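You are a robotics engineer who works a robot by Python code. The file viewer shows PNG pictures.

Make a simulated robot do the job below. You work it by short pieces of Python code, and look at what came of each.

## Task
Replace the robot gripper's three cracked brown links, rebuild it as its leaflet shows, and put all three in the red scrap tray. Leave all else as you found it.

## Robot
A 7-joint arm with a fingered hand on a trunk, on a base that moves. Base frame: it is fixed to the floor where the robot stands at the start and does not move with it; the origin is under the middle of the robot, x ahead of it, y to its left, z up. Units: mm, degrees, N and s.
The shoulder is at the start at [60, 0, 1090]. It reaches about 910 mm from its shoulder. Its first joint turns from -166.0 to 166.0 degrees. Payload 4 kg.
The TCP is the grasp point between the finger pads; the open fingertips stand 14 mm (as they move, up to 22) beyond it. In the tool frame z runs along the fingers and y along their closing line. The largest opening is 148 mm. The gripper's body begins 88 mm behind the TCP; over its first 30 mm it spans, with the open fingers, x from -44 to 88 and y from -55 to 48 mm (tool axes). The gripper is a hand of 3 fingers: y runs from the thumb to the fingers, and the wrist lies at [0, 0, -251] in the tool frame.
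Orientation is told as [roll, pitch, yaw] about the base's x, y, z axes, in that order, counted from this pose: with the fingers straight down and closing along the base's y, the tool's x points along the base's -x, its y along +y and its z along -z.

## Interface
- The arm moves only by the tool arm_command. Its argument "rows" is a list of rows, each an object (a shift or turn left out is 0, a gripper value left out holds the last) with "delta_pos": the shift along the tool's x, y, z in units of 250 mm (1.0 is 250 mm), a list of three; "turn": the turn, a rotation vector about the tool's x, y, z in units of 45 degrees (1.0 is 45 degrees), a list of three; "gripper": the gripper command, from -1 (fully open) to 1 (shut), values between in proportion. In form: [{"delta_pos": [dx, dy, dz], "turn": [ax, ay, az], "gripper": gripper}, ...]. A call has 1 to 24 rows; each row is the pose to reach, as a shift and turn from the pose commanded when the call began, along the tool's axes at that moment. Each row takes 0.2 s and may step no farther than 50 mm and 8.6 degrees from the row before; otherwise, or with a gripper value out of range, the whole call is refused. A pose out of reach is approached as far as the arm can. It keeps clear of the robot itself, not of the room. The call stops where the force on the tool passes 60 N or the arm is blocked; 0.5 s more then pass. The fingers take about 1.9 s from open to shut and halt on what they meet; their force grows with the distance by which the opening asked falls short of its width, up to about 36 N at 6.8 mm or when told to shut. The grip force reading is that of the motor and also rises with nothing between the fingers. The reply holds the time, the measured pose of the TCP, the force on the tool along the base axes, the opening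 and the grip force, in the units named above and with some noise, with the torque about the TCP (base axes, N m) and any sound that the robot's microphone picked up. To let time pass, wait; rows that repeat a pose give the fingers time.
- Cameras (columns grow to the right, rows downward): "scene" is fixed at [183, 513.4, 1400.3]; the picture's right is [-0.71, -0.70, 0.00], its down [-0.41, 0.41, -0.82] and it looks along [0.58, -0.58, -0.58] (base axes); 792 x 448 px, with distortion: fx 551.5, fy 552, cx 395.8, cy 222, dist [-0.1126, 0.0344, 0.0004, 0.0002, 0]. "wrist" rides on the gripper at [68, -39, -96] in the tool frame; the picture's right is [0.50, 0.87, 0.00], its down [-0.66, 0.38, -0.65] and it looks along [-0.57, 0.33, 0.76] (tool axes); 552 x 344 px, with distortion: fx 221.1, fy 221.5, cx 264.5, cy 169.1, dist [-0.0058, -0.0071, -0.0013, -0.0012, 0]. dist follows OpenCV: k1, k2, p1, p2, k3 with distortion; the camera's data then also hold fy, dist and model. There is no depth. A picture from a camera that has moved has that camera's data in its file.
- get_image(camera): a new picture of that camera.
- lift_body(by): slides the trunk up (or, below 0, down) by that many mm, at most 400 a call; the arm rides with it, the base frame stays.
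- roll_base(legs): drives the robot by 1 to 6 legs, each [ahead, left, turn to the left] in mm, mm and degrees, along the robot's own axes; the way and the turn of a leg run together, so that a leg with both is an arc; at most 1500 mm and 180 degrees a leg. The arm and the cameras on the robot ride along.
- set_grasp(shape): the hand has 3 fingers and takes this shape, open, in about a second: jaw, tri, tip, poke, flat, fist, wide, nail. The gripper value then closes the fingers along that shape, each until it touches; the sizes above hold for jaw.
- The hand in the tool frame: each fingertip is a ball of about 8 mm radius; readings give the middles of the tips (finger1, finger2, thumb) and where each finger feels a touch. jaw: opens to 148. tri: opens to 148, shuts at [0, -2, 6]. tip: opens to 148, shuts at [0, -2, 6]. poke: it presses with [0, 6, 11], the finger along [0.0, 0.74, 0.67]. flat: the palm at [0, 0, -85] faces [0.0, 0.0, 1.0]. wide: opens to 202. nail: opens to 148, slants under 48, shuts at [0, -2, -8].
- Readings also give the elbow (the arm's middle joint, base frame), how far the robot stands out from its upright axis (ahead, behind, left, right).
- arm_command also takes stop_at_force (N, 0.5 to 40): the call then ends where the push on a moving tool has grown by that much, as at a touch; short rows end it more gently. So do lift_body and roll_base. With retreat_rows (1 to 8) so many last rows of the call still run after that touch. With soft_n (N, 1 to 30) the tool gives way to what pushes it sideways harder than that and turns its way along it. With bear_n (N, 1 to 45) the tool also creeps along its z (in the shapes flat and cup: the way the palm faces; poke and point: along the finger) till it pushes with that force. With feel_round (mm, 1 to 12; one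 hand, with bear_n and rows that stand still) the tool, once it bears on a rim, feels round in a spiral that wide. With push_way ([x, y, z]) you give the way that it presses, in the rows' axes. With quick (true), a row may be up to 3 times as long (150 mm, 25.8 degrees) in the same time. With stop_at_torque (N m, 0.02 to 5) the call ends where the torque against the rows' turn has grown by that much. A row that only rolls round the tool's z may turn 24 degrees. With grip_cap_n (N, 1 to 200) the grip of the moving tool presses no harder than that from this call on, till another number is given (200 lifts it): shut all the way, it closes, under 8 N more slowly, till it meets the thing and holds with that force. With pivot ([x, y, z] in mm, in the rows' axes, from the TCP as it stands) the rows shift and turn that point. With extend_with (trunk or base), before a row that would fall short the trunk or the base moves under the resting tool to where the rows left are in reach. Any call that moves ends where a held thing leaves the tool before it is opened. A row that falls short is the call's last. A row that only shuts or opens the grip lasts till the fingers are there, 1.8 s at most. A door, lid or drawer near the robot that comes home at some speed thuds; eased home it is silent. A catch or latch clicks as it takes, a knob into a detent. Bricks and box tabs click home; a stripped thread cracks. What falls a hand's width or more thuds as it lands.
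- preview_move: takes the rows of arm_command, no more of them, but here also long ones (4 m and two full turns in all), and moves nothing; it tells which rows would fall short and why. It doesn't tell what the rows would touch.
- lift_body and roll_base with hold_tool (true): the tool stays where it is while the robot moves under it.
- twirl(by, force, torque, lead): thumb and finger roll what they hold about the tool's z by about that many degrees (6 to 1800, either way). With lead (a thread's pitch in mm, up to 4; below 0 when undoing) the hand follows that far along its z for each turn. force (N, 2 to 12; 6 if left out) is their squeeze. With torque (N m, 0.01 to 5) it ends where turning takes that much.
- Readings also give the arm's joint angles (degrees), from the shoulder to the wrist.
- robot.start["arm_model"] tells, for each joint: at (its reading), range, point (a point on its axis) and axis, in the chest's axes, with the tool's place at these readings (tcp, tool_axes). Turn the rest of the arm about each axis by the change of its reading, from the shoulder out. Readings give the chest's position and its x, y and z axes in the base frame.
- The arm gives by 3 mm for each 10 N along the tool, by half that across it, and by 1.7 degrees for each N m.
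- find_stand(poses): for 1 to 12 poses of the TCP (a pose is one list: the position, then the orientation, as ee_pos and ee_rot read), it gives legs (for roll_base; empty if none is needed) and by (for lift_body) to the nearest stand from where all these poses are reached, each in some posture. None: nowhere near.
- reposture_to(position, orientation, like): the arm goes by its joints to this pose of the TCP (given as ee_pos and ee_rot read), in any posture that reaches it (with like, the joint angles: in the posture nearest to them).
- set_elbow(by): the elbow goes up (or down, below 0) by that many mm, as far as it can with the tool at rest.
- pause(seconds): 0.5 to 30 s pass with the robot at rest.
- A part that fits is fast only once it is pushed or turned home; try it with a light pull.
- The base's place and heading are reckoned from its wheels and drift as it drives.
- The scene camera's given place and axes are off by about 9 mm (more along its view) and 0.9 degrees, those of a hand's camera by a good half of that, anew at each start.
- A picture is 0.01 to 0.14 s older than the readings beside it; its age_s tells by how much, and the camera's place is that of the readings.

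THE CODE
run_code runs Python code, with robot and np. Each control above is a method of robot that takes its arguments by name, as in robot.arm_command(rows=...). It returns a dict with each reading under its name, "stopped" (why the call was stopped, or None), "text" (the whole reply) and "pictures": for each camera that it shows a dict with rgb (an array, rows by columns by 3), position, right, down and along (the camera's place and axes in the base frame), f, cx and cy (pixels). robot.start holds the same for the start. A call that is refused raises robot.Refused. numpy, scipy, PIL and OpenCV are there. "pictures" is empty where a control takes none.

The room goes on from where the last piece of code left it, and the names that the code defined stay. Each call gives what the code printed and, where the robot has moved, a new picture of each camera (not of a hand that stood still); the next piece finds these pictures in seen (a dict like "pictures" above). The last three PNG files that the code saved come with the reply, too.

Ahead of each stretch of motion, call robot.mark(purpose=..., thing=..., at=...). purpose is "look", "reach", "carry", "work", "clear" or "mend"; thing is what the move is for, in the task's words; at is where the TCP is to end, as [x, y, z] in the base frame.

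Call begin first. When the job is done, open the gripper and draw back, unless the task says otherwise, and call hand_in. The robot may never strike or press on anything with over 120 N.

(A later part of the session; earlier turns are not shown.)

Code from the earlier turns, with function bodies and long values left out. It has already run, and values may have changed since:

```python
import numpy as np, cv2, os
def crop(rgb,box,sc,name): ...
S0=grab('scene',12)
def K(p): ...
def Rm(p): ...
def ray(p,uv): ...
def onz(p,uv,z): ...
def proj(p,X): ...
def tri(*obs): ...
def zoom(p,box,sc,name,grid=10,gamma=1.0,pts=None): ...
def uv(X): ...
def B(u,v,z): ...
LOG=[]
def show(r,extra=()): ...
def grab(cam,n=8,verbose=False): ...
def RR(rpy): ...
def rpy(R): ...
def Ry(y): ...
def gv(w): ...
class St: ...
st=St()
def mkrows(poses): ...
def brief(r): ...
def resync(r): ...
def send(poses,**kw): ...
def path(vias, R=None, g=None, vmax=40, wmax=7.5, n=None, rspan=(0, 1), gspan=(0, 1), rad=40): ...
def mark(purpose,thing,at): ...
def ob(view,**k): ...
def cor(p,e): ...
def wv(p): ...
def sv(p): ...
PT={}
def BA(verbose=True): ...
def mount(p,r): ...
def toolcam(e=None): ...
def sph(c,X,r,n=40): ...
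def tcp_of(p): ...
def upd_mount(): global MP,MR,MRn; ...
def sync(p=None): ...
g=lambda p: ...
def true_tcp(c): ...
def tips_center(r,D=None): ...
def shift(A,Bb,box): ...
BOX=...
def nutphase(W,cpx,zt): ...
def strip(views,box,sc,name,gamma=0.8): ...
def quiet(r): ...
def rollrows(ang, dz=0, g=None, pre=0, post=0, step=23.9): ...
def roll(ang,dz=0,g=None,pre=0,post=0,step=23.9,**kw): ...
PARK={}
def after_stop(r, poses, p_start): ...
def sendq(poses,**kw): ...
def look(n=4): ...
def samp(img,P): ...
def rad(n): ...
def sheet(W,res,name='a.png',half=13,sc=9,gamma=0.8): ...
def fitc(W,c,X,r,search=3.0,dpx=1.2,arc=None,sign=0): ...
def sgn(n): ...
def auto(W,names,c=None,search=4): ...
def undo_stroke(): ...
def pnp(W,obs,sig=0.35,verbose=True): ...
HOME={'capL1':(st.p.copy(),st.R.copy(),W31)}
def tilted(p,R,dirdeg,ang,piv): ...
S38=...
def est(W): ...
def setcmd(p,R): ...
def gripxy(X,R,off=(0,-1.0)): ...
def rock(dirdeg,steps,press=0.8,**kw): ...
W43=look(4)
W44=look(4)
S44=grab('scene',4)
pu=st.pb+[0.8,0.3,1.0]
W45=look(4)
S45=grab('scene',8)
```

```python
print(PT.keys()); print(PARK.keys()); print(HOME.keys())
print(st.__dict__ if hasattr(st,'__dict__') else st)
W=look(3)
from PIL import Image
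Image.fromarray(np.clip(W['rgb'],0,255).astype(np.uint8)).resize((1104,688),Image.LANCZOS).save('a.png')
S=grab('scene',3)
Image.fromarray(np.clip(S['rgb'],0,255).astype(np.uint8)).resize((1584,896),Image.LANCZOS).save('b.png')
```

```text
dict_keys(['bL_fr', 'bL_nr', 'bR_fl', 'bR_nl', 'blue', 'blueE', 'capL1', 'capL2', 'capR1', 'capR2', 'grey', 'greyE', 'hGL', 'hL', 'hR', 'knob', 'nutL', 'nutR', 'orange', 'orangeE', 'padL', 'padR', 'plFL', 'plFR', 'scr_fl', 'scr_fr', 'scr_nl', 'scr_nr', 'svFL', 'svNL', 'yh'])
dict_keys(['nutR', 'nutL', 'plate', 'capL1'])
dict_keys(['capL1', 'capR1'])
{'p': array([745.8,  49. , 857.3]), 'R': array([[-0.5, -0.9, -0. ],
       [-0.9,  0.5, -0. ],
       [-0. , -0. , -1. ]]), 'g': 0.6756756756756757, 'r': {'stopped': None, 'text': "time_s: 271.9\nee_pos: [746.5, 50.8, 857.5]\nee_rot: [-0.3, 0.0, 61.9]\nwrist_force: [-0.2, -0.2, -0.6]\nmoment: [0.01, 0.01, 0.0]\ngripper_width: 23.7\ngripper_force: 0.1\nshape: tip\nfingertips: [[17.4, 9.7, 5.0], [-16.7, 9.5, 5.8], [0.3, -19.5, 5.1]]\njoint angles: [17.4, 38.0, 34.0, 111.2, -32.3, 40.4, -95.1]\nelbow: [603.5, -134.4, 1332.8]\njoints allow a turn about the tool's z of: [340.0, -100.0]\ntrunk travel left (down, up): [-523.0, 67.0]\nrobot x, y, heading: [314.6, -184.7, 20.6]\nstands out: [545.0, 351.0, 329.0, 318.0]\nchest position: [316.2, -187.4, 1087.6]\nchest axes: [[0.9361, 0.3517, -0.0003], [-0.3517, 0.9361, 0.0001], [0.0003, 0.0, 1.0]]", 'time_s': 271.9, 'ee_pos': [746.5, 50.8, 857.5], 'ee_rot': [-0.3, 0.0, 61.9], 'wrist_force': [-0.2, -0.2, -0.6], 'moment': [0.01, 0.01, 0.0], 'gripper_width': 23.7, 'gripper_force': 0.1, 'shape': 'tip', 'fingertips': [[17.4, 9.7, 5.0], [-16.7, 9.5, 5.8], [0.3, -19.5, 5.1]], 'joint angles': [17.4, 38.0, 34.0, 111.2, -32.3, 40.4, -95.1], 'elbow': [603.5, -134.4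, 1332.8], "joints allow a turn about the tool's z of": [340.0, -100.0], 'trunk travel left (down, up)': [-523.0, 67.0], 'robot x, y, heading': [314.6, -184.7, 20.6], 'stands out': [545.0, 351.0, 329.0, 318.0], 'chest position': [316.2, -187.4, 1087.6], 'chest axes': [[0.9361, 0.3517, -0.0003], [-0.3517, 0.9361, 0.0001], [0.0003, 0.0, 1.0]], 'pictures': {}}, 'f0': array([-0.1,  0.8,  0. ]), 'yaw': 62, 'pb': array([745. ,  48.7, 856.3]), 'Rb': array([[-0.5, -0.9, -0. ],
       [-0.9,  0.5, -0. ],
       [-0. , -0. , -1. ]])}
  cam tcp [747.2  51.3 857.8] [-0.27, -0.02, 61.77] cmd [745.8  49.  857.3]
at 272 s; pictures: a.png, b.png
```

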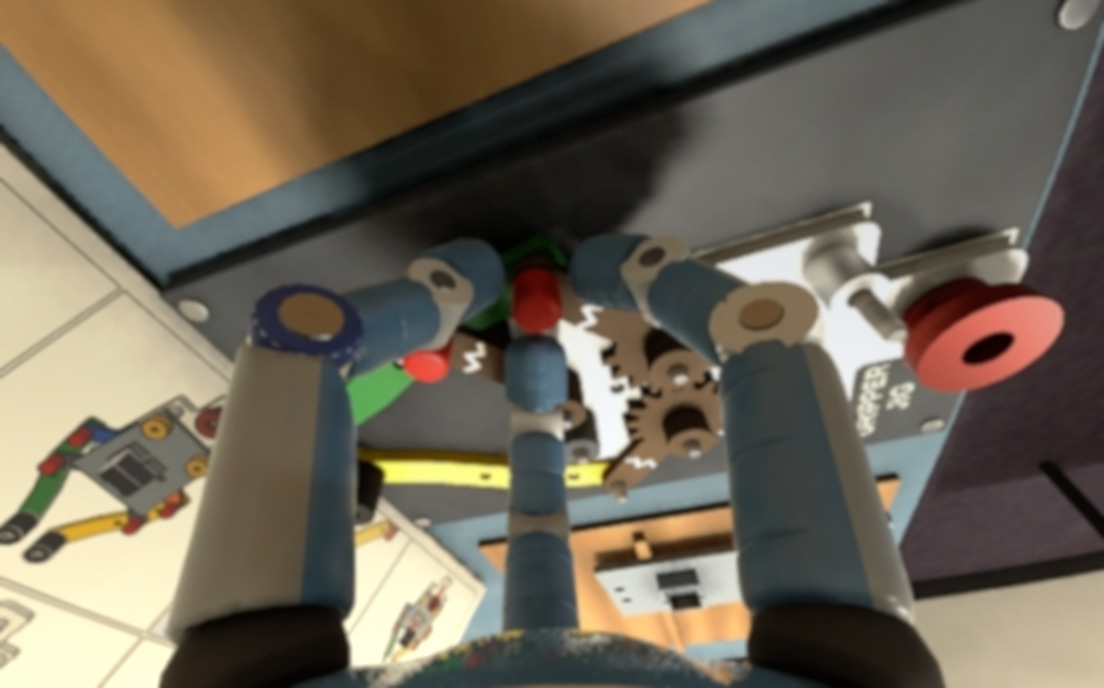

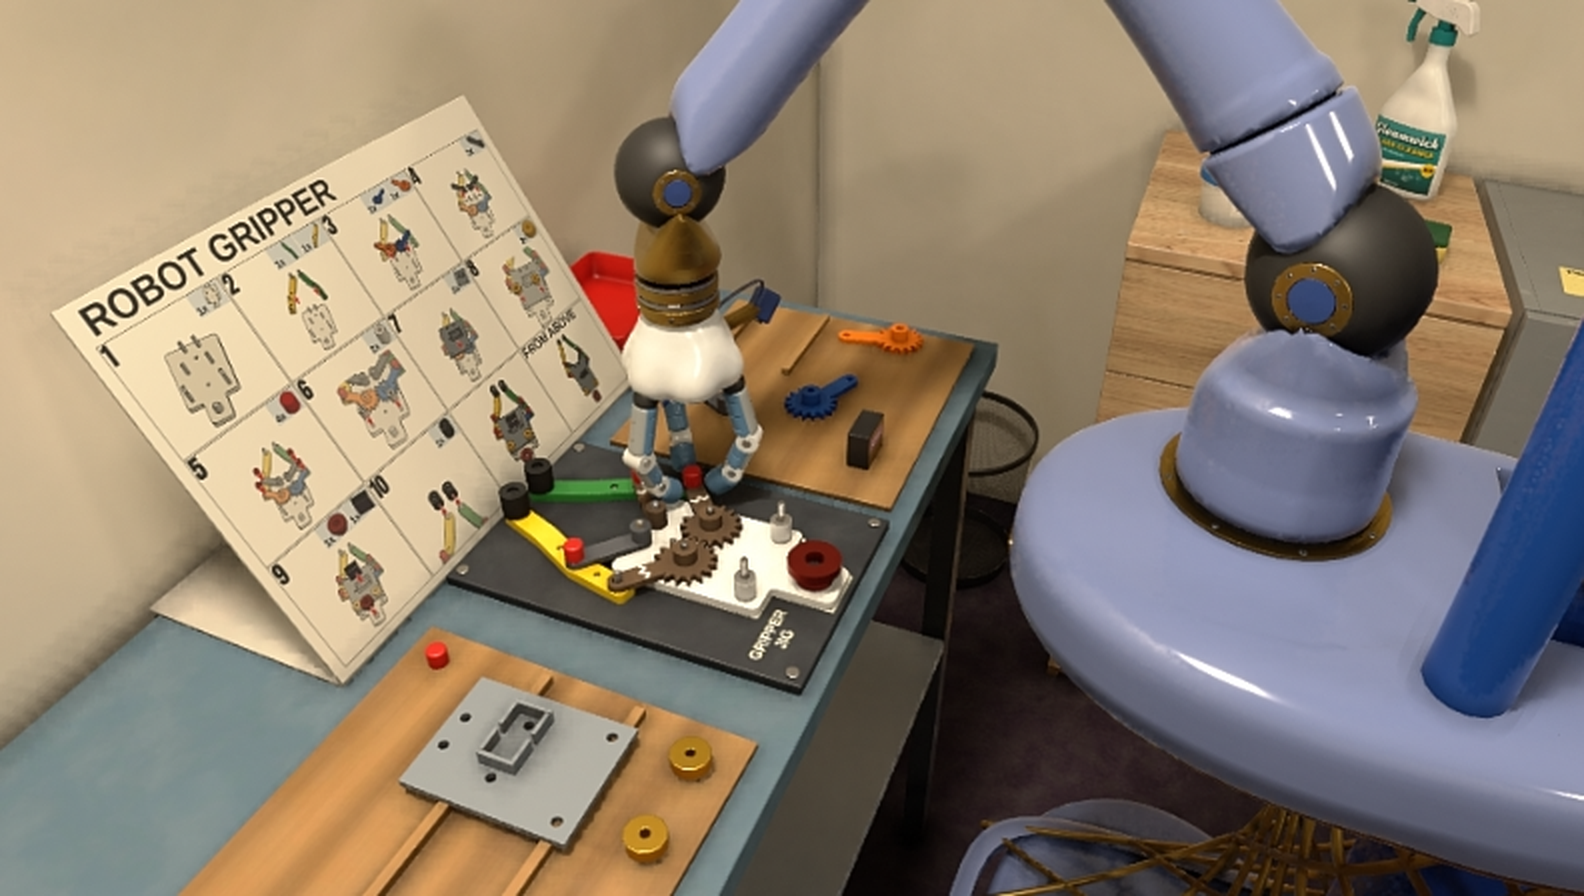

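```python
print({k:(np.round(uv(v),1).tolist(),round(float(v[2]),1)) for k,v in PT.items()})
print(PARK); print(HOME); print(BOX)
```

```text
{'bL_fr': ([823.3, -33.2, 826.0], 826.0), 'bL_nr': ([565.2, -26.6, 825.9], 825.9), 'bR_fl': ([819.2, -283.1, 826.1], 826.1), 'bR_nl': ([559.7, -284.3, 826.0], 826.0), 'blue': ([672.3, -397.6, 844.7], 844.7), 'blueE': ([652.9, -447.0, 832.4], 832.4), 'capL1': ([711.9, -110.3, 857.8], 857.8), 'capL2': ([753.6, -120.5, 857.7], 857.7), 'capR1': ([710.5, -233.7, 857.7], 857.7), 'capR2': ([752.4, -224.1, 857.7], 857.7), 'grey': ([741.4, -362.2, 844.4], 844.4), 'greyE': ([787.3, -388.2, 833.0], 833.0), 'hGL': ([676.6, -149.4, 861.7], 861.7), 'hL': ([718.5, -159.2, 861.6], 861.6), 'hR': ([718.6, -183.2, 861.6], 861.6), 'knob': ([582.7, -171.1, 859.0], 859.0), 'nutL': ([622.6, -137.5, 875.5], 875.5), 'nutR': ([622.7, -205.2, 875.5], 875.5), 'orange': ([631.2, -535.9, 844.7], 844.7), 'orangeE': ([682.9, -523.7, 832.4], 832.4), 'padL': ([828.0, -157.2, 860.5], 860.5), 'padR': ([827.7, -189.1, 860.5], 860.5), 'plFL': ([728.5, -126.2, 861.7], 861.7), 'plFR': ([728.4, -217.8, 861.8], 861.8), 'scr_fl': ([835.0, -87.0, 832.1], 832.1), 'scr_fr': ([833.2, -257.6, 832.2], 832.2), 'scr_nl': ([565.4, -85.4, 832.2], 832.2), 'scr_nr': ([564.2, -255.5, 832.3], 832.3), 'svFL': ([685.7, -160.0, 896.2], 896.2), 'svNL': ([666.7, -160.6, 896.2], 896.2), 'yh': ([774.4, -131.0, 838.8], 838.8)}
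{'nutR': (array([551. , 228.6, 842.4]), array([[-1. ,  0.1,  0. ],
       [ 0.1,  1. ,  0. ],
       [ 0. ,  0. , -1. ]])), 'nutL': (array([526.4, 288.2, 842.1]), array([[-0.6, -0.8,  0. ],
       [-0.8,  0.6,  0. ],
       [ 0. ,  0. , -1. ]])), 'plate': (array([635.9, 310.8, 845.3]), array([[-1. ,  0.1,  0. ],
       [ 0.1,  1. ,  0. ],
       [ 0. ,  0. , -1. ]])), 'capL1': (array([740.5, 294.9, 841.6]), array([[-0.8, -0.6,  0. ],
       [-0.6,  0.8,  0. ],
       [ 0. ,  0. , -1. ]]))}
{'capL1': (array([700.8, 164.4, 857.5]), array([[-0.8, -0.6,  0. ],
       [-0.6,  0.8,  0. ],
       [ 0. ,  0. , -1. ]])), 'capR1': (array([745. ,  48.7, 856.3]), array([[-0.5, -0.9, -0. ],
       [-0.9,  0.5, -0. ],
       [-0. , -0. , -1. ]]))}
{'knob': (395, 268, 422, 295), 'plate': (312, 245, 333, 265), 'hGL': (334, 262, 352, 276), 'servo': (336, 242, 353, 258), 'green': (296, 236, 313, 252), 'capR2': (313, 227, 326, 242), 'capL1': (300, 278, 315, 297), 'padR': (262, 227, 279, 247), 'basecorner': (368, 296, 385, 307), 'padL': (248, 238, 263, 258), 'capR2t': (314, 227, 326, 238), 'capL2': (280, 266, 293, 280)}
at 272 s; pictures: none, as the robot has not moved
```

```python
S_a=grab('scene',6)
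p0=st.p.copy()
mark('reach','red cap on the right gear link',p0+[0,0,-0.6])
r=sendq([(p0+[0,0,-0.6],st.R,1.0)]*2,grip_cap_n=6)
print(r['fingertips'],r.get('touch'))
mark('work','red cap on the right gear link',p0+[0,0,5.5])
r=sendq([(p0+[0,0,k],st.R,None) for k in (1,3,5,5.5,5.5)],stop_at_force=4)
print(r['fingertips'],r.get('touch'))
W=look(4); S=grab('scene',6)
print({k:shift(S_a,S,BOX[k]) for k in ('green','padR','capR2t','knob')},{k:shift(S38,S,BOX[k]) for k in ('green','padR','padL','knob')})
zoom(W,(180,100,380,240),5,'a.png',gamma=0.7); zoom(S,(240,200,420,320),6,'b.png',gamma=0.8)
```

```text
t=273 pos [745.0, 49.4, 857.3] rot [-0.5, 0.0, 61.9] F [-1.0, -0.8, 0.1] Mz 0.02 w 8.8 gf 4.7 J7 -94.9 tips [0.5 1.6]  
[[12.1, 7.3, 7.1], [-11.0, 7.4, 5.4], [-0.1, -11.3, 5.8]] [[7.9, 5.5, 8.1], [-6.5, 5.0, 8.3], [-0.2, -7.2, 6.1]]
  t=274 pos [747.2, 49.7, 864.4] rot [-0.5, -0.1, 61.9] F [-0.1, -0.7, -0.3] Mz 0.04 w 9.3 gf 4.9 J7 -95.5 tips [0.5 1.6]  
[[12.1, 7.3, 7.1], [-11.0, 7.4, 5.4], [-0.1, -11.3, 5.8]] [[8.4, 4.7, 6.7], [-5.8, 2.4, 6.0], [0.0, -6.0, 6.0]]
  cam tcp [748.1  49.5 863.5] [-0.41, -0.07, 61.95] cmd [745.8  49.  862.8]
{'green': [-0.17, -0.07, 1.0], 'padR': [-0.13, -0.12, 1.0], 'capR2t': [5.72, 0.26, 0.73], 'knob': [-0.03, -0.01, 1.0]} {'green': [-0.65, 0.05, 0.98], 'padR': [-0.13, -0.52, 0.8], 'padL': [0.79, -0.24, 0.83], 'knob': [-0.14, 0.22, 0.99]}
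at 274 s; pictures: scene, wrist, a.png, b.png
```

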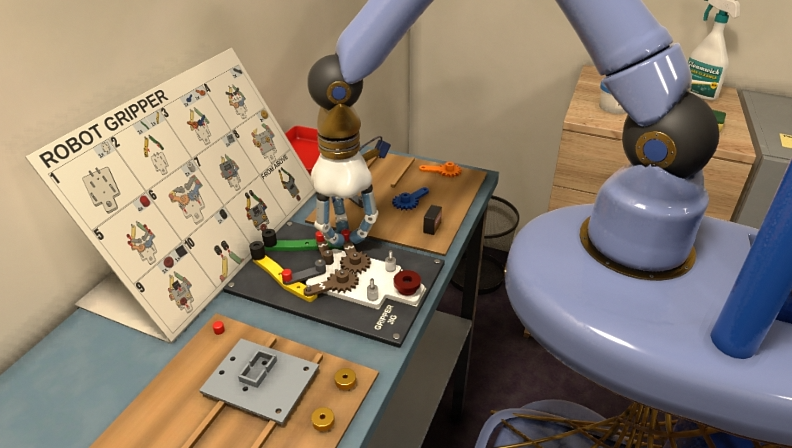

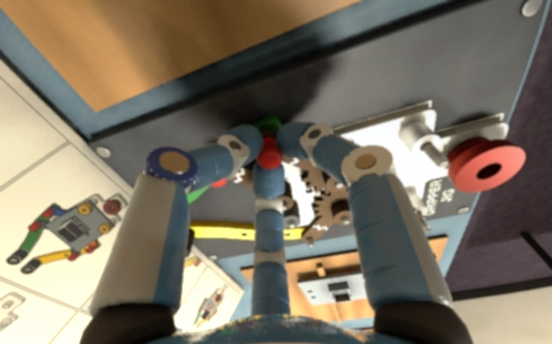

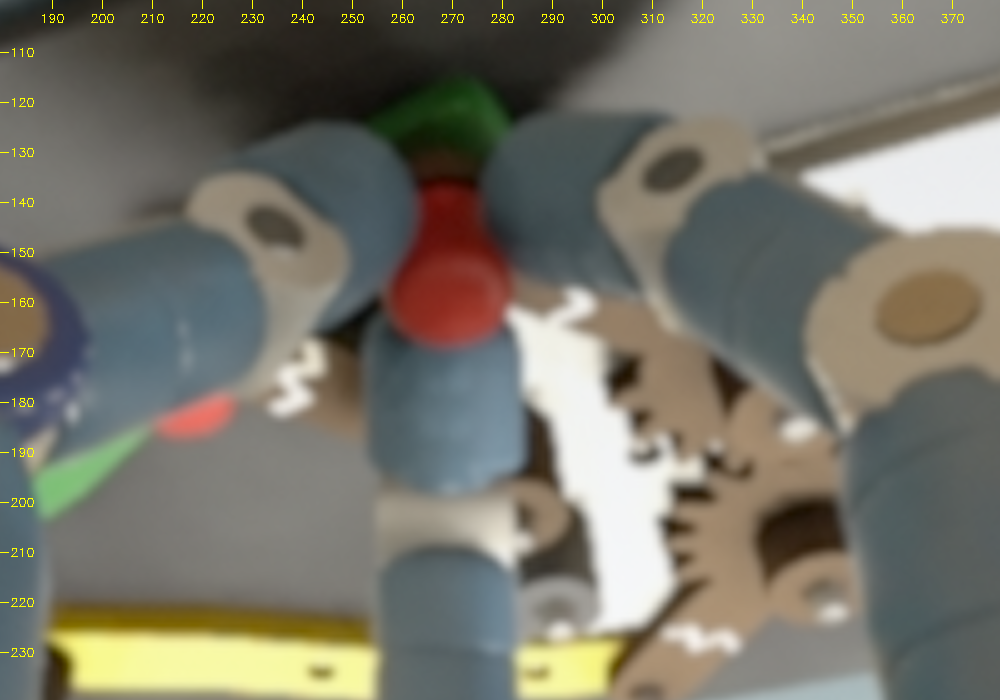

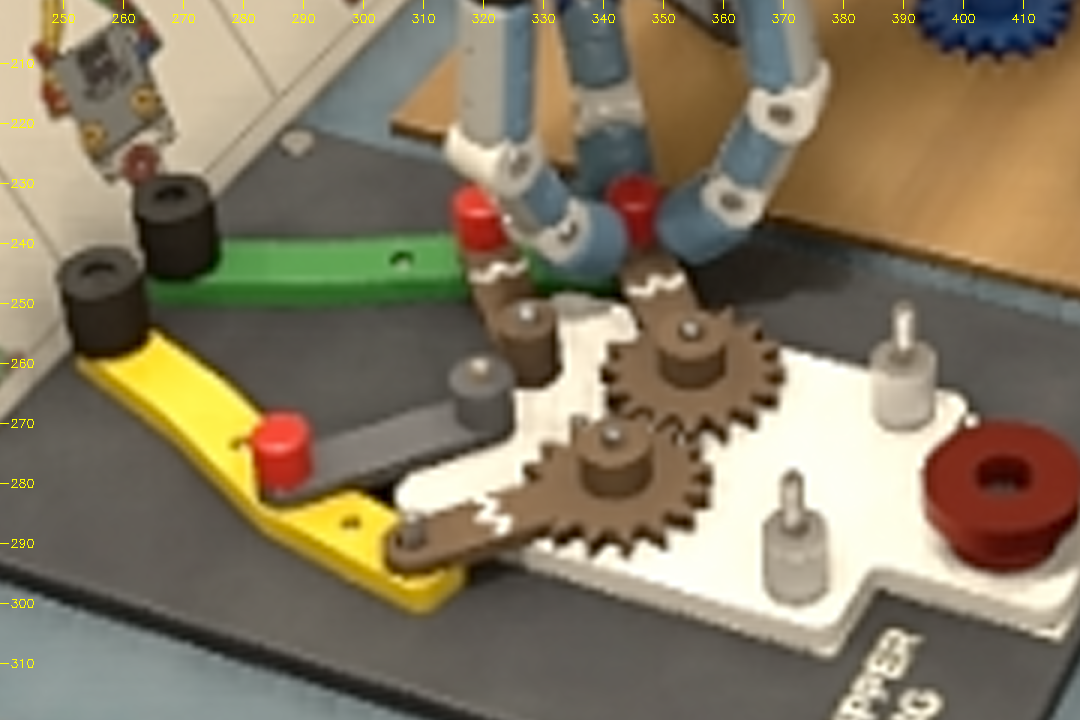

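```python
tgt=B(682,-306,841.0)
mark('carry','red cap of the right gear link',tgt)
r=sendq(path([st.p+[0,0,18],tgt+[0,0,36],tgt+[0,0,3]],n=9,rad=14))
r=sendq([(tgt+[0,0,k],st.R,None) for k in (1,-1,-2.5)],stop_at_force=1.5)
print(r['fingertips'],r.get('touch'))
W=look(3); S=grab('scene',4)
zoom(W,(180,100,380,240),5,'a.png',gamma=0.7); zoom(S,(300,170,460,290),6,'b.png',gamma=0.8)
```

```text
t=277 pos [748.5, -27.1, 843.0] rot [-0.5, -0.1, 61.9] F [0.8, 0.6, -1.0] Mz 0.0 w 9.3 gf 4.0 J7 -102.4 tips [0.6 1.6]  
  t=278 pos [748.4, -26.9, 841.1] rot [-0.5, -0.1, 61.9] F [-0.5, 0.9, 2.3] Mz 0.0 w 9.6 gf 4.9 J7 -102.3 tips [0.5 0.4]  stopped in row 3: the force on the tool changed by as much as was asked; the commanded pose now lies on the ro
[[10.7, 7.4, 6.2], [-10.7, 5.6, 5.5], [-0.4, -12.0, 5.9]] [[7.6, 4.4, 8.6], [-6.2, 2.7, 5.0], [-0.1, -7.1, 6.2]]
  cam tcp [749.  -28.3 840.8] [-0.34, -0.05, 61.9] cmd [747.  -28.2 841.1]
at 278 s; pictures: scene, wrist, a.png, b.png
```

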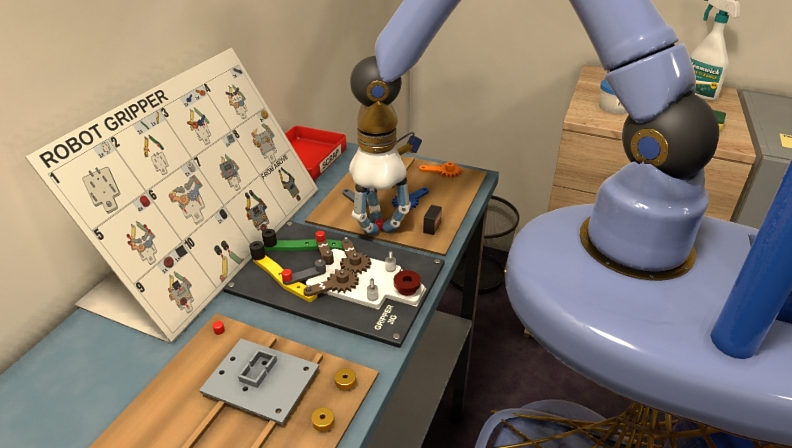

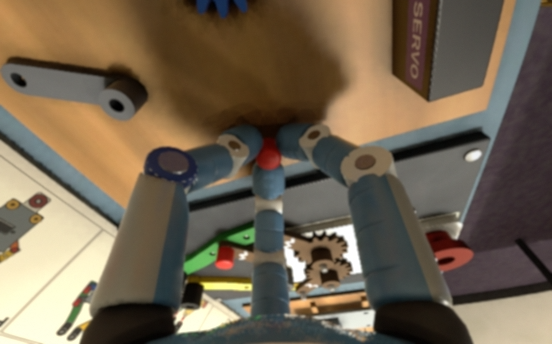

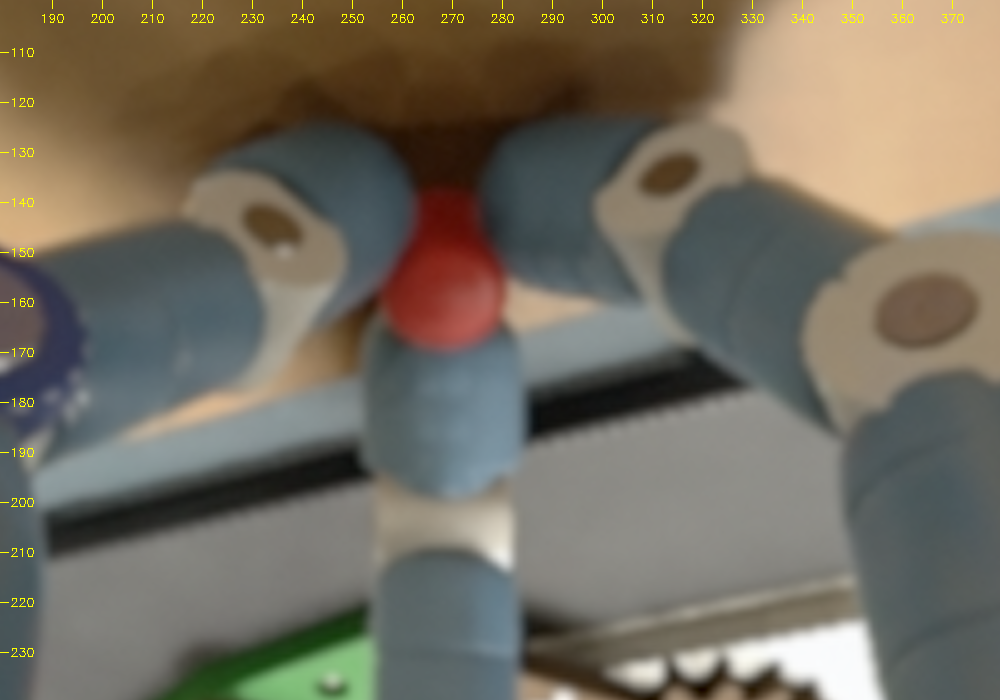

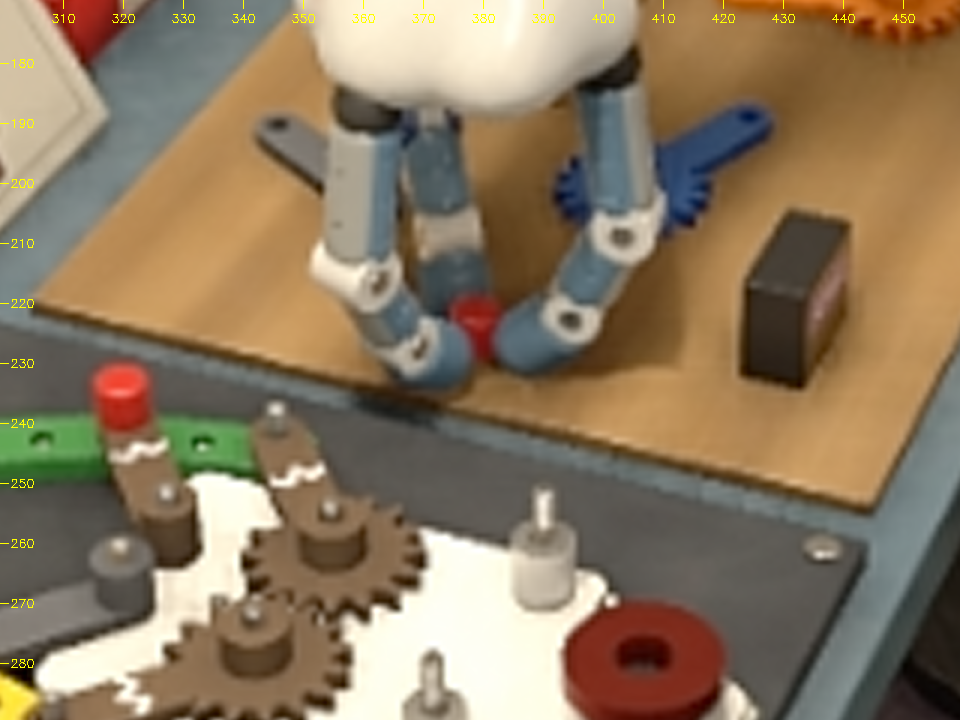

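```python
PARK['capR1']=(st.p.copy(),st.R.copy())
p0=st.p.copy()
mark('clear','red cap of the right gear link',p0+[0,0,25])
r=sendq([(p0,st.R,gv(14)),(p0,st.R,gv(19)),(p0+[0,0,1],st.R,gv(24)),(p0+[0,0,5],st.R,gv(25))])
R=Ry(62); X=PT['capR2']; tgt=np.r_[gripxy(X,R),875.0]
mark('reach','red cap on the right plain link',np.r_[tgt[:2],857])
r=sendq(path([p0+[0,0,42],tgt+[0,0,8],tgt],R=R,n=9,rad=18))
W=look(4); S=grab('scene',4)
zoom(W,(180,80,380,220),5,'a.png',gamma=0.7,pts=proj(wv(W),[PT['capR2'],PT['hR']])); zoom(S,(280,170,440,290),6,'b.png',gamma=0.8)
print(proj(wv(W),[PT[n] for n in ('capR2','hR','hL','scr_fr','scr_nr','knob','bR_fl','hGL')]))
```

```text
t=280 pos [748.2, -27.8, 846.1] rot [-0.5, -0.1, 61.9] F [0.1, 0.0, -0.3] Mz -0.03 w 22.8 gf 0.2 J7 -102.7 tips [ 0.3 -0.7]  
  t=282 pos [781.7, 75.1, 874.6] rot [-0.5, 0.0, 61.9] F [-0.2, 0.3, 0.1] Mz 0.0 w 23.1 gf 0.1 J7 -97.5 tips [ 0.3 -0.7]  
  cam tcp [782.1  74.4 875. ] [-0.33, 0.0, 61.84] cmd [780.6  74.5 875. ]
[[269.1 139.4]
 [333.4 174.4]
 [338.2 195.8]
 [146.5 115.3]
 [587.  -37.3]
 [549.  129.5]
 [141.5  70.5]
 [395.5 191.1]]
at 282 s; pictures: scene, wrist, a.png, b.png
```

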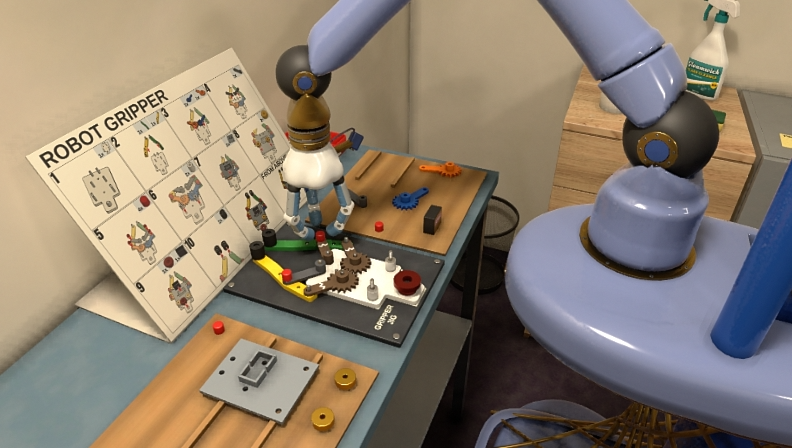

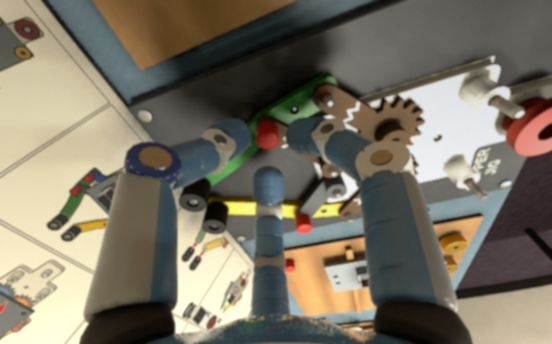

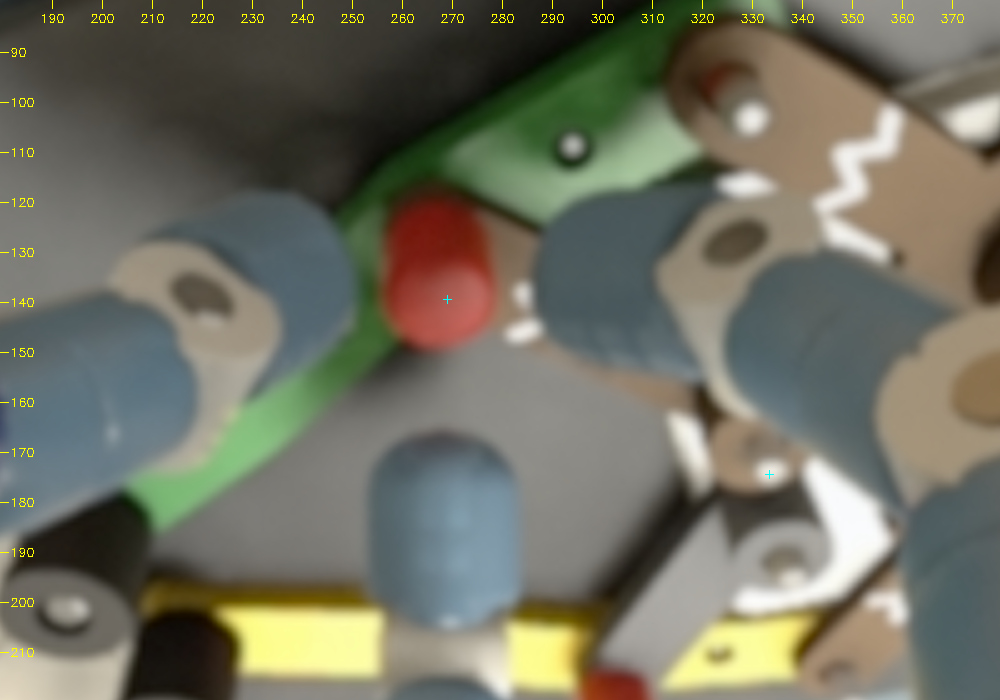

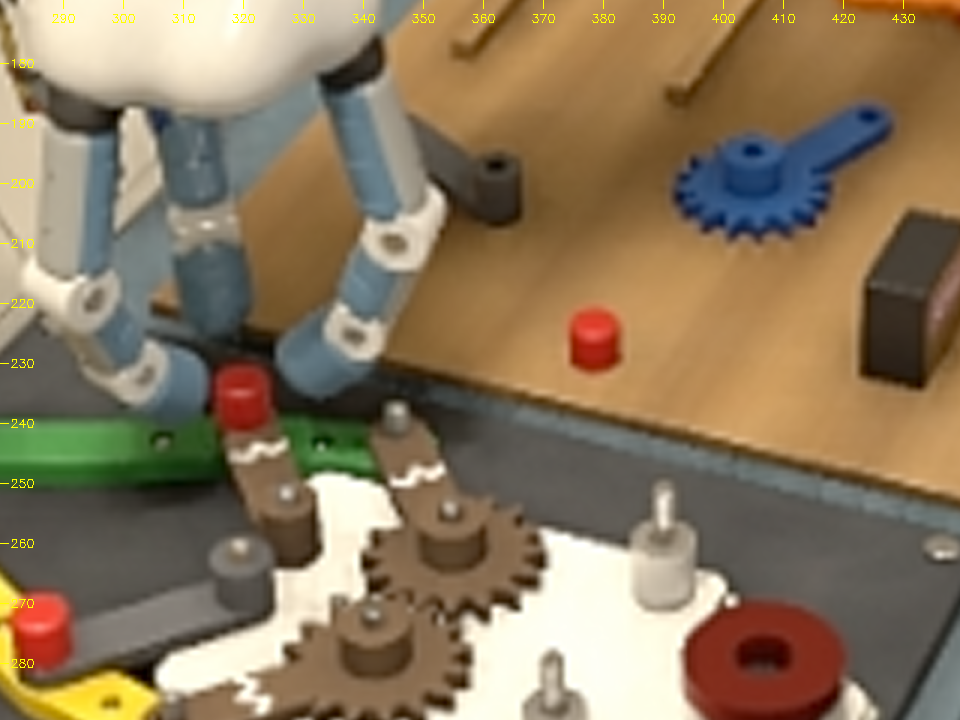

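```python
c=wv(W); px=fitc(W,c,PT['capR2'],7,3,arc=None)[0]; X=onz(c,px,857.7); print(px,uv(X),uv(PT['capR2']))
S_a=S
p,Rr=est(W); print(p, st.p)
d=gripxy(X,st.R)-tcp_of(W)[0][:2]; print(d)
tgt=np.r_[st.p[:2]+d*0.8,856.7]
r=sendq(path([tgt],n=3),stop_at_force=4)
r=sendq([(tgt,st.R,1.0)]*2,grip_cap_n=6)
print(r['fingertips'],r.get('touch'))
HOME['capR2']=(st.p.copy(),st.R.copy())
mark('work','red cap on the right plain link',tgt+[0,0,4.5])
r=sendq([(tgt+[0,0,k],st.R,None) for k in (1,3,4.5,4.5)],stop_at_force=3)
print(r['fingertips'],r.get('touch'))
W=look(4); S=grab('scene',6)
print({k:shift(S_a,S,BOX[k]) for k in ('green','padR','knob')})
zoom(W,(180,80,380,220),5,'a.png',gamma=0.7); zoom(S,(240,200,420,320),6,'b.png',gamma=0.8)
```

```text
[266.9 140.7] [ 754.  -223.6  857.7] [ 752.4 -224.1  857.7]
[781.9  74.8 874.8] [780.6  74.5 875. ]
[-0.1  1.2]
  t=283 pos [782.4, 75.9, 857.9] rot [-0.3, -0.1, 61.9] F [0.6, 1.5, 0.8] Mz -0.02 w 23.1 gf 0.0 J7 -96.4 tips [ 0.3 -0.7]  
  t=284 pos [782.8, 75.5, 858.2] rot [-0.3, -0.1, 61.9] F [0.26, -0.29, 0.07] Mz 0.03 w 7.2 gf 4.1 J7 -96.5 tips [1.4 0.8]  
[[12.9, 6.4, 6.9], [-10.4, 5.5, 6.8], [0.6, -11.9, 6.3]] [[7.7, 8.0, 10.9], [-5.0, 7.1, 9.4], [1.4, -6.5, 6.2]]
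  t=286 pos [782.5, 76.6, 861.7] rot [-0.3, -0.1, 61.9] F [0.7, -1.8, -0.8] Mz 0.04 w 6.7 gf 6.0 J7 -96.5 tips [1.4 1.4]  
[[12.9, 6.4, 6.9], [-10.4, 5.5, 6.8], [-0.2, -11.0, 6.6]] [[9.4, 6.7, 10.7], [-5.5, 6.3, 9.8], [0.4, -6.4, 6.1]]
  cam tcp [781.4  76.1 861.4] [-0.46, -0.06, 61.93] cmd [780.6  75.5 861.2]
{'green': [-0.48, 1.73, 0.75], 'padR': [-0.36, 0.95, 0.97], 'knob': [-0.0, -0.02, 1.0]}
at 286 s; pictures: scene, wrist, a.png, b.png
```

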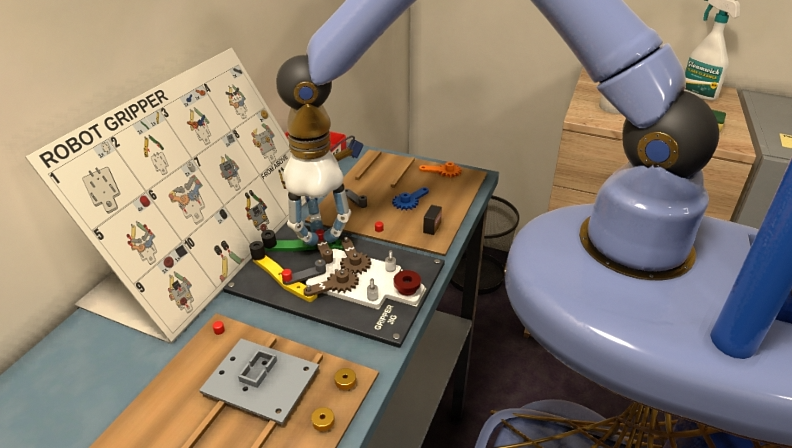

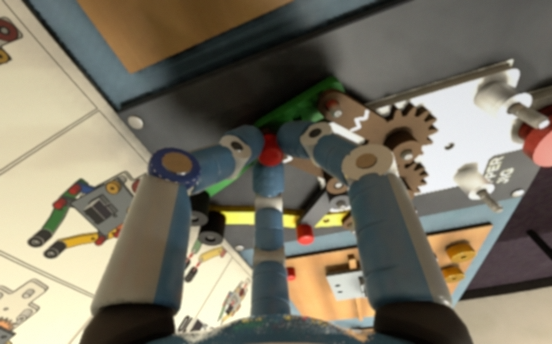

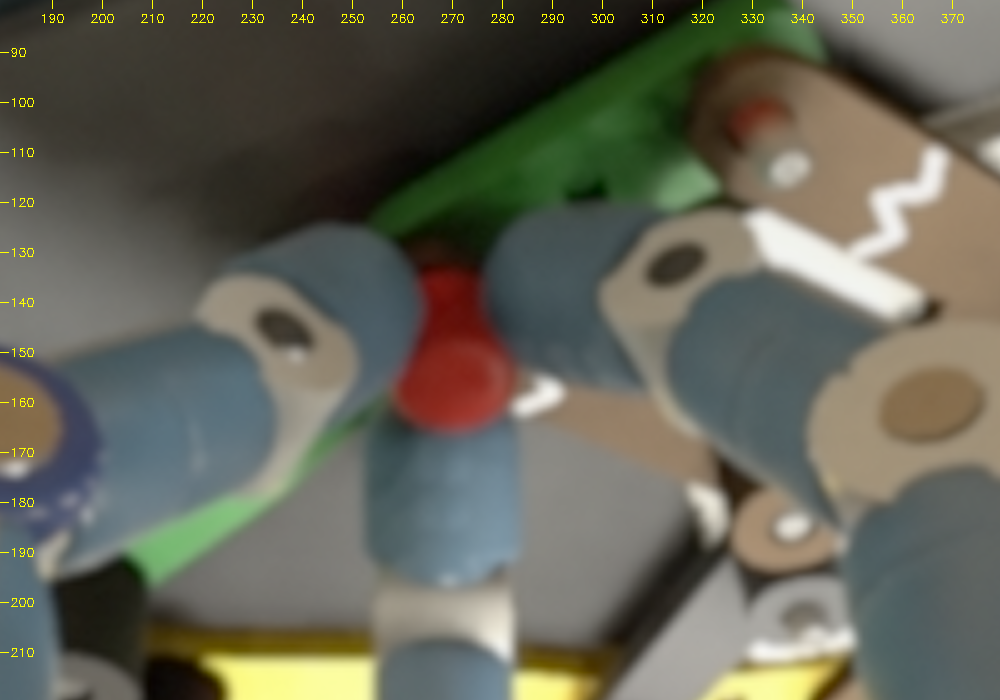

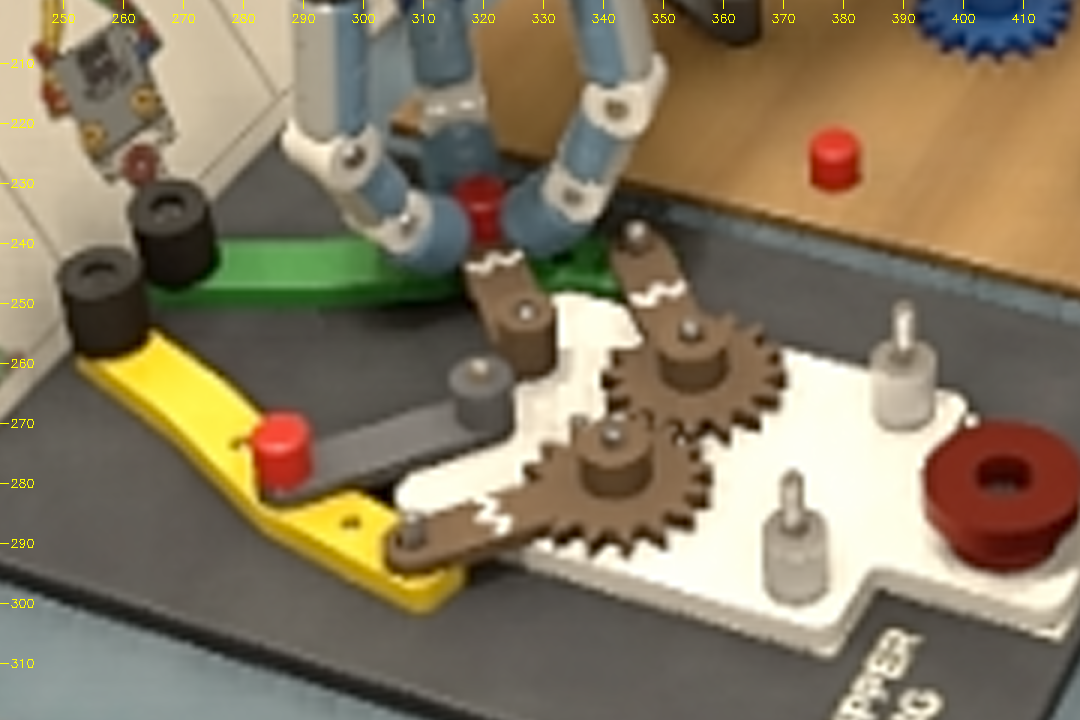

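```python
for L in LOG[-34:]:
    print(L['time_s'],L['ee_pos'],L['ee_rot'],L.get('mean force',L['wrist_force']),L['moment'],'w',L['gripper_width'],L['gripper_force'],L['fingertips'],L.get('touch'),L.get('heard'),(L['stopped'] or '')[:30])
```

```text
237.3 [702.6, 165.8, 865.2] [0.1, 0.0, 40.2] [-0.6, 0.7, 0.2] [-0.01, -0.03, 0.0] w 26.0 0.1 [[16.5, 10.2, 6.3], [-18.3, 10.7, 5.7], [0.0, -20.6, 5.9]] None None 
238.3 [701.7, 164.8, 860.8] [0.1, 0.2, 40.1] [0.1, 0.4, 0.5] [0.03, 0.0, 0.03] w 26.0 0.1 [[16.5, 10.2, 6.3], [-18.3, 10.7, 5.7], [0.0, -20.6, 5.9]] None None 
239.8 [701.5, 164.8, 860.6] [0.1, 0.2, 40.1] [-0.03, -0.14, 0.09] [-0.03, 0.0, -0.03] w 19.5 13.7 [[9.8, 5.8, 2.9], [-9.9, 5.5, 2.5], [-0.2, -13.3, 3.6]] [[5.6, 2.5, 3.2], [-5.7, 3.1, 3.6], [-0.2, -8.3, 4.1]] None 
240.8 [701.7, 164.9, 860.7] [0.1, 0.2, 40.1] [-0.36, -0.06, 0.05] [0.0, 0.01, -0.01] w 22.8 0.0 [[12.1, 6.4, 3.6], [-11.5, 6.9, 4.1], [0.5, -16.7, 3.6]] None None 
241.7 [702.8, 164.6, 856.4] [0.1, 0.2, 40.1] [0.1, 0.8, 0.3] [-0.05, -0.03, 0.01] w 22.3 0.1 [[12.1, 6.4, 3.6], [-11.5, 6.9, 4.1], [0.2, -16.4, 3.9]] [[5.2, 3.1, 2.8], None, None] None 
242.9 [703.3, 164.7, 855.9] [0.1, 0.2, 40.1] [0.55, -0.07, 0.21] [-0.05, 0.04, -0.03] w 12.6 10.1 [[11.9, 7.6, 3.7], [-10.1, 6.0, 5.2], [-0.2, -12.4, 5.2]] [[8.7, 3.3, 6.8], [-4.5, 4.1, 5.7], [0.5, -7.5, 6.2]] None 
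244.2 [701.7, 164.8, 861.9] [0.2, 0.2, 40.1] [-0.2, -0.6, -2.2] [0.03, 0.05, -0.04] w 11.5 9.6 [[11.3, 7.6, 4.1], [-7.8, 5.3, 4.8], [0.1, -10.8, 5.7]] [[10.4, 2.5, 10.9], [-4.7, 2.4, 4.9], [-0.3, -8.1, 4.1]] None 
245.4 [703.1, 164.6, 855.6] [0.1, 0.2, 40.1] [0.0, -0.3, 1.3] [0.0, 0.04, -0.03] w 12.1 9.5 [[12.4, 6.6, 4.2], [-7.6, 3.5, 5.5], [0.1, -10.8, 5.7]] [[11.3, 1.5, 11.2], [-5.1, 3.0, 5.4], [0.8, -8.3, 7.4]] None 
246.9 [703.1, 163.4, 856.7] [5.1, -8.5, 39.6] [2.1, 2.8, 1.0] [-0.06, 0.04, 0.03] w 12.1 17.5 [[10.7, 6.3, 3.6], [-5.5, 0.5, 2.1], [-0.4, -10.0, 4.7]] [[12.2, 2.4, 12.5], [-2.7, 1.2, 3.2], [4.0, -10.6, 12.0]] pop 
248.0 [703.7, 164.8, 857.5] [0.4, -0.3, 40.0] [4.9, 3.1, 0.7] [0.04, -0.01, -0.02] w 11.1 9.1 [[9.9, 8.2, 3.7], [-4.8, 0.5, 1.8], [-0.1, -8.9, 3.8]] [[10.1, 5.4, 8.9], [-2.9, 0.5, 2.2], [2.7, -7.8, 8.3]] None 
250.4 [703.5, 164.6, 858.0] [0.4, -0.3, 40.0] [0.59, 0.7, 0.46] [-0.03, 0.01, -0.01] w 26.2 0.0 [[18.4, 10.4, 5.5], [-16.5, 10.6, 5.1], [0.1, -19.4, 6.2]] None None 
251.9 [700.7, 165.8, 856.5] [0.4, -0.3, 40.0] [-0.16, 0.38, 0.07] [0.0, -0.01, -0.02] w 14.3 5.8 [[10.3, 4.5, 5.1], [-9.0, 4.8, 6.3], [-1.1, -17.3, 6.0]] [[5.9, 0.8, 6.3], [-4.6, 1.5, 6.1], [0.7, -12.5, 6.2]] None 
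253.0 [700.2, 166.1, 861.9] [0.4, -0.3, 40.0] [0.0, 0.4, 0.8] [0.01, -0.04, 0.0] w 14.8 6.2 [[8.2, 6.3, 4.7], [-8.7, 4.9, 4.8], [-0.5, -17.3, 5.1]] [[4.8, 1.1, 4.8], [-4.6, 0.1, 4.5], [1.2, -11.3, 4.8]] None 
254.3 [700.0, 165.4, 879.6] [0.4, -0.3, 40.0] [-0.2, 0.7, -0.6] [0.0, 0.01, -0.04] w 13.7 5.6 [[7.2, 4.3, 3.9], [-6.4, 3.5, 4.1], [1.1, -15.4, 5.4]] [[4.6, 1.2, 4.1], [-3.1, 1.1, 3.3], [-0.1, -11.9, 3.7]] None 
256.6 [740.3, 295.8, 849.1] [0.3, 0.0, 40.1] [0.7, -0.5, -0.1] [0.05, -0.02, 0.0] w 13.7 6.2 [[7.2, 4.3, 3.9], [-6.9, 4.3, 3.7], [1.1, -15.4, 5.4]] [[5.3, 0.4, 4.1], [-4.3, 1.0, 4.6], [-0.7, -10.5, 4.1]] None 
258.1 [740.9, 297.0, 841.6] [0.3, -0.1, 40.1] [-0.1, 0.2, 1.7] [0.03, -0.01, 0.02] w 14.0 6.1 [[7.2, 4.3, 3.9], [-6.9, 4.3, 3.7], [1.1, -15.4, 5.4]] [[4.8, 1.5, 4.2], [-3.2, 1.2, 4.4], [-0.3, -12.8, 6.1]] None stopped in row 4: the force on
259.4 [740.5, 298.5, 841.3] [0.3, -0.1, 40.1] [-0.4, -0.7, 0.2] [0.03, 0.01, 0.02] w 28.2 0.1 [[14.5, 7.5, 4.7], [-14.6, 7.4, 4.5], [0.7, -22.5, 5.1]] None None 
262.2 [745.7, 50.3, 874.4] [0.5, -0.1, 62.1] [0.1, -0.6, 0.0] [0.03, 0.0, -0.01] w 26.0 0.2 [[18.0, 10.8, 5.2], [-17.8, 9.6, 4.8], [-0.5, -21.8, 6.2]] None None 
263.5 [748.4, 51.3, 857.2] [-0.1, 0.2, 61.9] [-0.7, 0.4, -0.3] [-0.01, 0.0, 0.01] w 26.0 0.2 [[18.0, 10.8, 5.2], [-17.8, 9.6, 4.8], [-0.5, -21.8, 6.2]] None None 
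265.0 [746.2, 49.0, 855.1] [-0.1, 0.2, 61.9] [0.72, -0.3, 0.79] [0.01, -0.02, 0.02] w 10.7 5.9 [[12.7, 5.6, 6.3], [-11.0, 6.2, 5.6], [-0.5, -11.6, 4.8]] [[7.9, 8.3, 13.3], [-6.6, 7.6, 12.9], [0.2, -7.4, 5.4]] None 
266.2 [747.7, 49.8, 856.5] [2.2, 5.6, 62.0] [0.7, 0.2, -0.3] [0.01, -0.01, 0.03] w 11.2 5.7 [[12.7, 5.6, 6.3], [-10.9, 5.6, 5.5], [-0.5, -11.6, 4.8]] [[8.2, 7.1, 9.9], [-7.2, 6.8, 10.6], [0.0, -5.8, 5.8]] None 
267.2 [749.4, 50.0, 854.7] [4.5, 9.7, 62.3] [2.8, -0.9, 2.9] [0.13, -0.03, 0.03] w 10.4 14.2 [[13.2, 4.5, 6.3], [-10.9, 5.6, 5.5], [0.2, -10.1, 5.0]] [[9.7, 5.7, 7.9], [-7.0, 7.2, 12.7], [0.3, -6.4, 5.2]] None 
268.5 [747.7, 48.6, 855.3] [-0.6, -0.1, 62.2] [2.4, -1.0, 6.1] [-0.01, 0.01, 0.02] w 9.8 3.4 [[12.1, 4.5, 5.4], [-11.3, 5.4, 5.6], [-0.2, -11.5, 5.6]] [[8.2, 6.8, 12.3], [-8.4, 5.4, 10.2], [-0.3, -6.6, 6.0]] None 
269.8 [745.6, 50.4, 856.4] [-6.0, 0.1, 62.1] [2.7, -1.9, 1.3] [0.01, 0.0, 0.03] w 9.4 18.3 [[9.6, 2.2, 3.8], [-11.5, 2.3, 5.2], [0.0, -7.5, 2.7]] [[7.2, 5.2, 12.5], [-8.4, 3.5, 13.1], [-1.5, -6.0, 6.5]] pop, pop 
271.9 [746.5, 50.8, 857.5] [-0.3, 0.0, 61.9] [-0.2, -0.2, -0.6] [0.01, 0.01, 0.0] w 23.7 0.1 [[17.4, 9.7, 5.0], [-16.7, 9.5, 5.8], [0.3, -19.5, 5.1]] None None 
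273.2 [745.0, 49.4, 857.3] [-0.5, 0.0, 61.9] [-1.0, -0.8, 0.1] [-0.06, 0.05, 0.02] w 8.8 4.7 [[12.1, 7.3, 7.1], [-11.0, 7.4, 5.4], [-0.1, -11.3, 5.8]] [[7.9, 5.5, 8.1], [-6.5, 5.0, 8.3], [-0.2, -7.2, 6.1]] None 
274.3 [747.2, 49.7, 864.4] [-0.5, -0.1, 61.9] [-0.1, -0.7, -0.3] [-0.03, 0.01, 0.04] w 9.3 4.9 [[12.1, 7.3, 7.1], [-11.0, 7.4, 5.4], [-0.1, -11.3, 5.8]] [[8.4, 4.7, 6.7], [-5.8, 2.4, 6.0], [0.0, -6.0, 6.0]] None 
276.6 [748.5, -27.1, 843.0] [-0.5, -0.1, 61.9] [0.8, 0.6, -1.0] [0.01, 0.01, 0.0] w 9.3 4.0 [[12.1, 7.4, 5.9], [-11.0, 7.4, 5.4], [-0.1, -11.3, 5.8]] [[6.7, 2.7, 6.0], [-5.5, 2.9, 5.8], [0.5, -7.5, 6.4]] None 
277.8 [748.4, -26.9, 841.1] [-0.5, -0.1, 61.9] [-0.5, 0.9, 2.3] [-0.01, 0.02, 0.0] w 9.6 4.9 [[10.7, 7.4, 6.2], [-10.7, 5.6, 5.5], [-0.4, -12.0, 5.9]] [[7.6, 4.4, 8.6], [-6.2, 2.7, 5.0], [-0.1, -7.1, 6.2]] None stopped in row 3: the force on
279.7 [748.2, -27.8, 846.1] [-0.5, -0.1, 61.9] [0.1, 0.0, -0.3] [-0.03, -0.02, -0.03] w 22.8 0.2 [[17.8, 9.6, 7.1], [-17.1, 9.6, 5.8], [0.0, -21.0, 6.2]] None None 
282.0 [781.7, 75.1, 874.6] [-0.5, 0.0, 61.9] [-0.2, 0.3, 0.1] [0.05, -0.01, 0.0] w 23.1 0.1 [[17.8, 9.6, 7.1], [-17.1, 9.6, 5.8], [0.0, -21.0, 6.2]] None None 
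283.2 [782.4, 75.9, 857.9] [-0.3, -0.1, 61.9] [0.6, 1.5, 0.8] [0.0, -0.02, -0.02] w 23.1 0.0 [[17.8, 9.6, 7.1], [-17.1, 9.6, 5.8], [0.0, -21.0, 6.2]] None None 
284.5 [782.8, 75.5, 858.2] [-0.3, -0.1, 61.9] [0.26, -0.29, 0.07] [-0.01, 0.03, 0.03] w 7.2 4.1 [[12.9, 6.4, 6.9], [-10.4, 5.5, 6.8], [0.6, -11.9, 6.3]] [[7.7, 8.0, 10.9], [-5.0, 7.1, 9.4], [1.4, -6.5, 6.2]] None 
285.8 [782.5, 76.6, 861.7] [-0.3, -0.1, 61.9] [0.7, -1.8, -0.8] [0.02, 0.0, 0.04] w 6.7 6.0 [[12.9, 6.4, 6.9], [-10.4, 5.5, 6.8], [-0.2, -11.0, 6.6]] [[9.4, 6.7, 10.7], [-5.5, 6.3, 9.8], [0.4, -6.4, 6.1]] None
at 286 s; pictures: none, as the robot has not moved
```

```python
pb=HOME['capR2'][0].copy(); pb[2]=856.3; st.pb=pb; st.Rb=st.R.copy()
mark('work','red cap on the right plain link',pb)
r=sendq([(pb+[0,0,k],st.R,None) for k in (3,1,0,-1.5,-3.2,-3.2)],grip_cap_n=3.5,stop_at_force=8)
print(r['fingertips'],r.get('touch'),r['moment'])
W=look(3); S=grab('scene',6)
print({k:shift(S_a,S,BOX[k]) for k in ('green','padR','knob')})
zoom(W,(180,80,380,220),5,'a.png',gamma=0.7); zoom(S,(240,200,420,320),6,'b.png',gamma=0.8)
```

```text
t=288 pos [782.5, 75.0, 857.2] rot [-0.3, 0.0, 61.9] F [1.0, -1.3, 2.8] Mz 0.05 w 7.3 gf 3.5 J7 -96.6 tips [1.5 2.1]  stopped in row 6: the force on the tool changed by as much as was asked; the commanded pose now lies on the ro
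[[13.0, 8.6, 7.4], [-10.8, 6.8, 5.6], [-0.2, -11.0, 6.6]] [[7.9, 9.5, 11.4], [-5.9, 6.8, 11.2], [1.7, -6.8, 6.4]] [-0.03, 0.01, 0.05]
  cam tcp [782.8  74.4 857.5] [-0.41, 0.0, 61.95] cmd [780.6  75.5 857.2]
{'green': [0.46, 2.62, 0.63], 'padR': [-0.11, 0.68, 0.99], 'knob': [-0.0, 0.0, 1.0]}
at 288 s; pictures: scene, wrist, a.png, b.png
```

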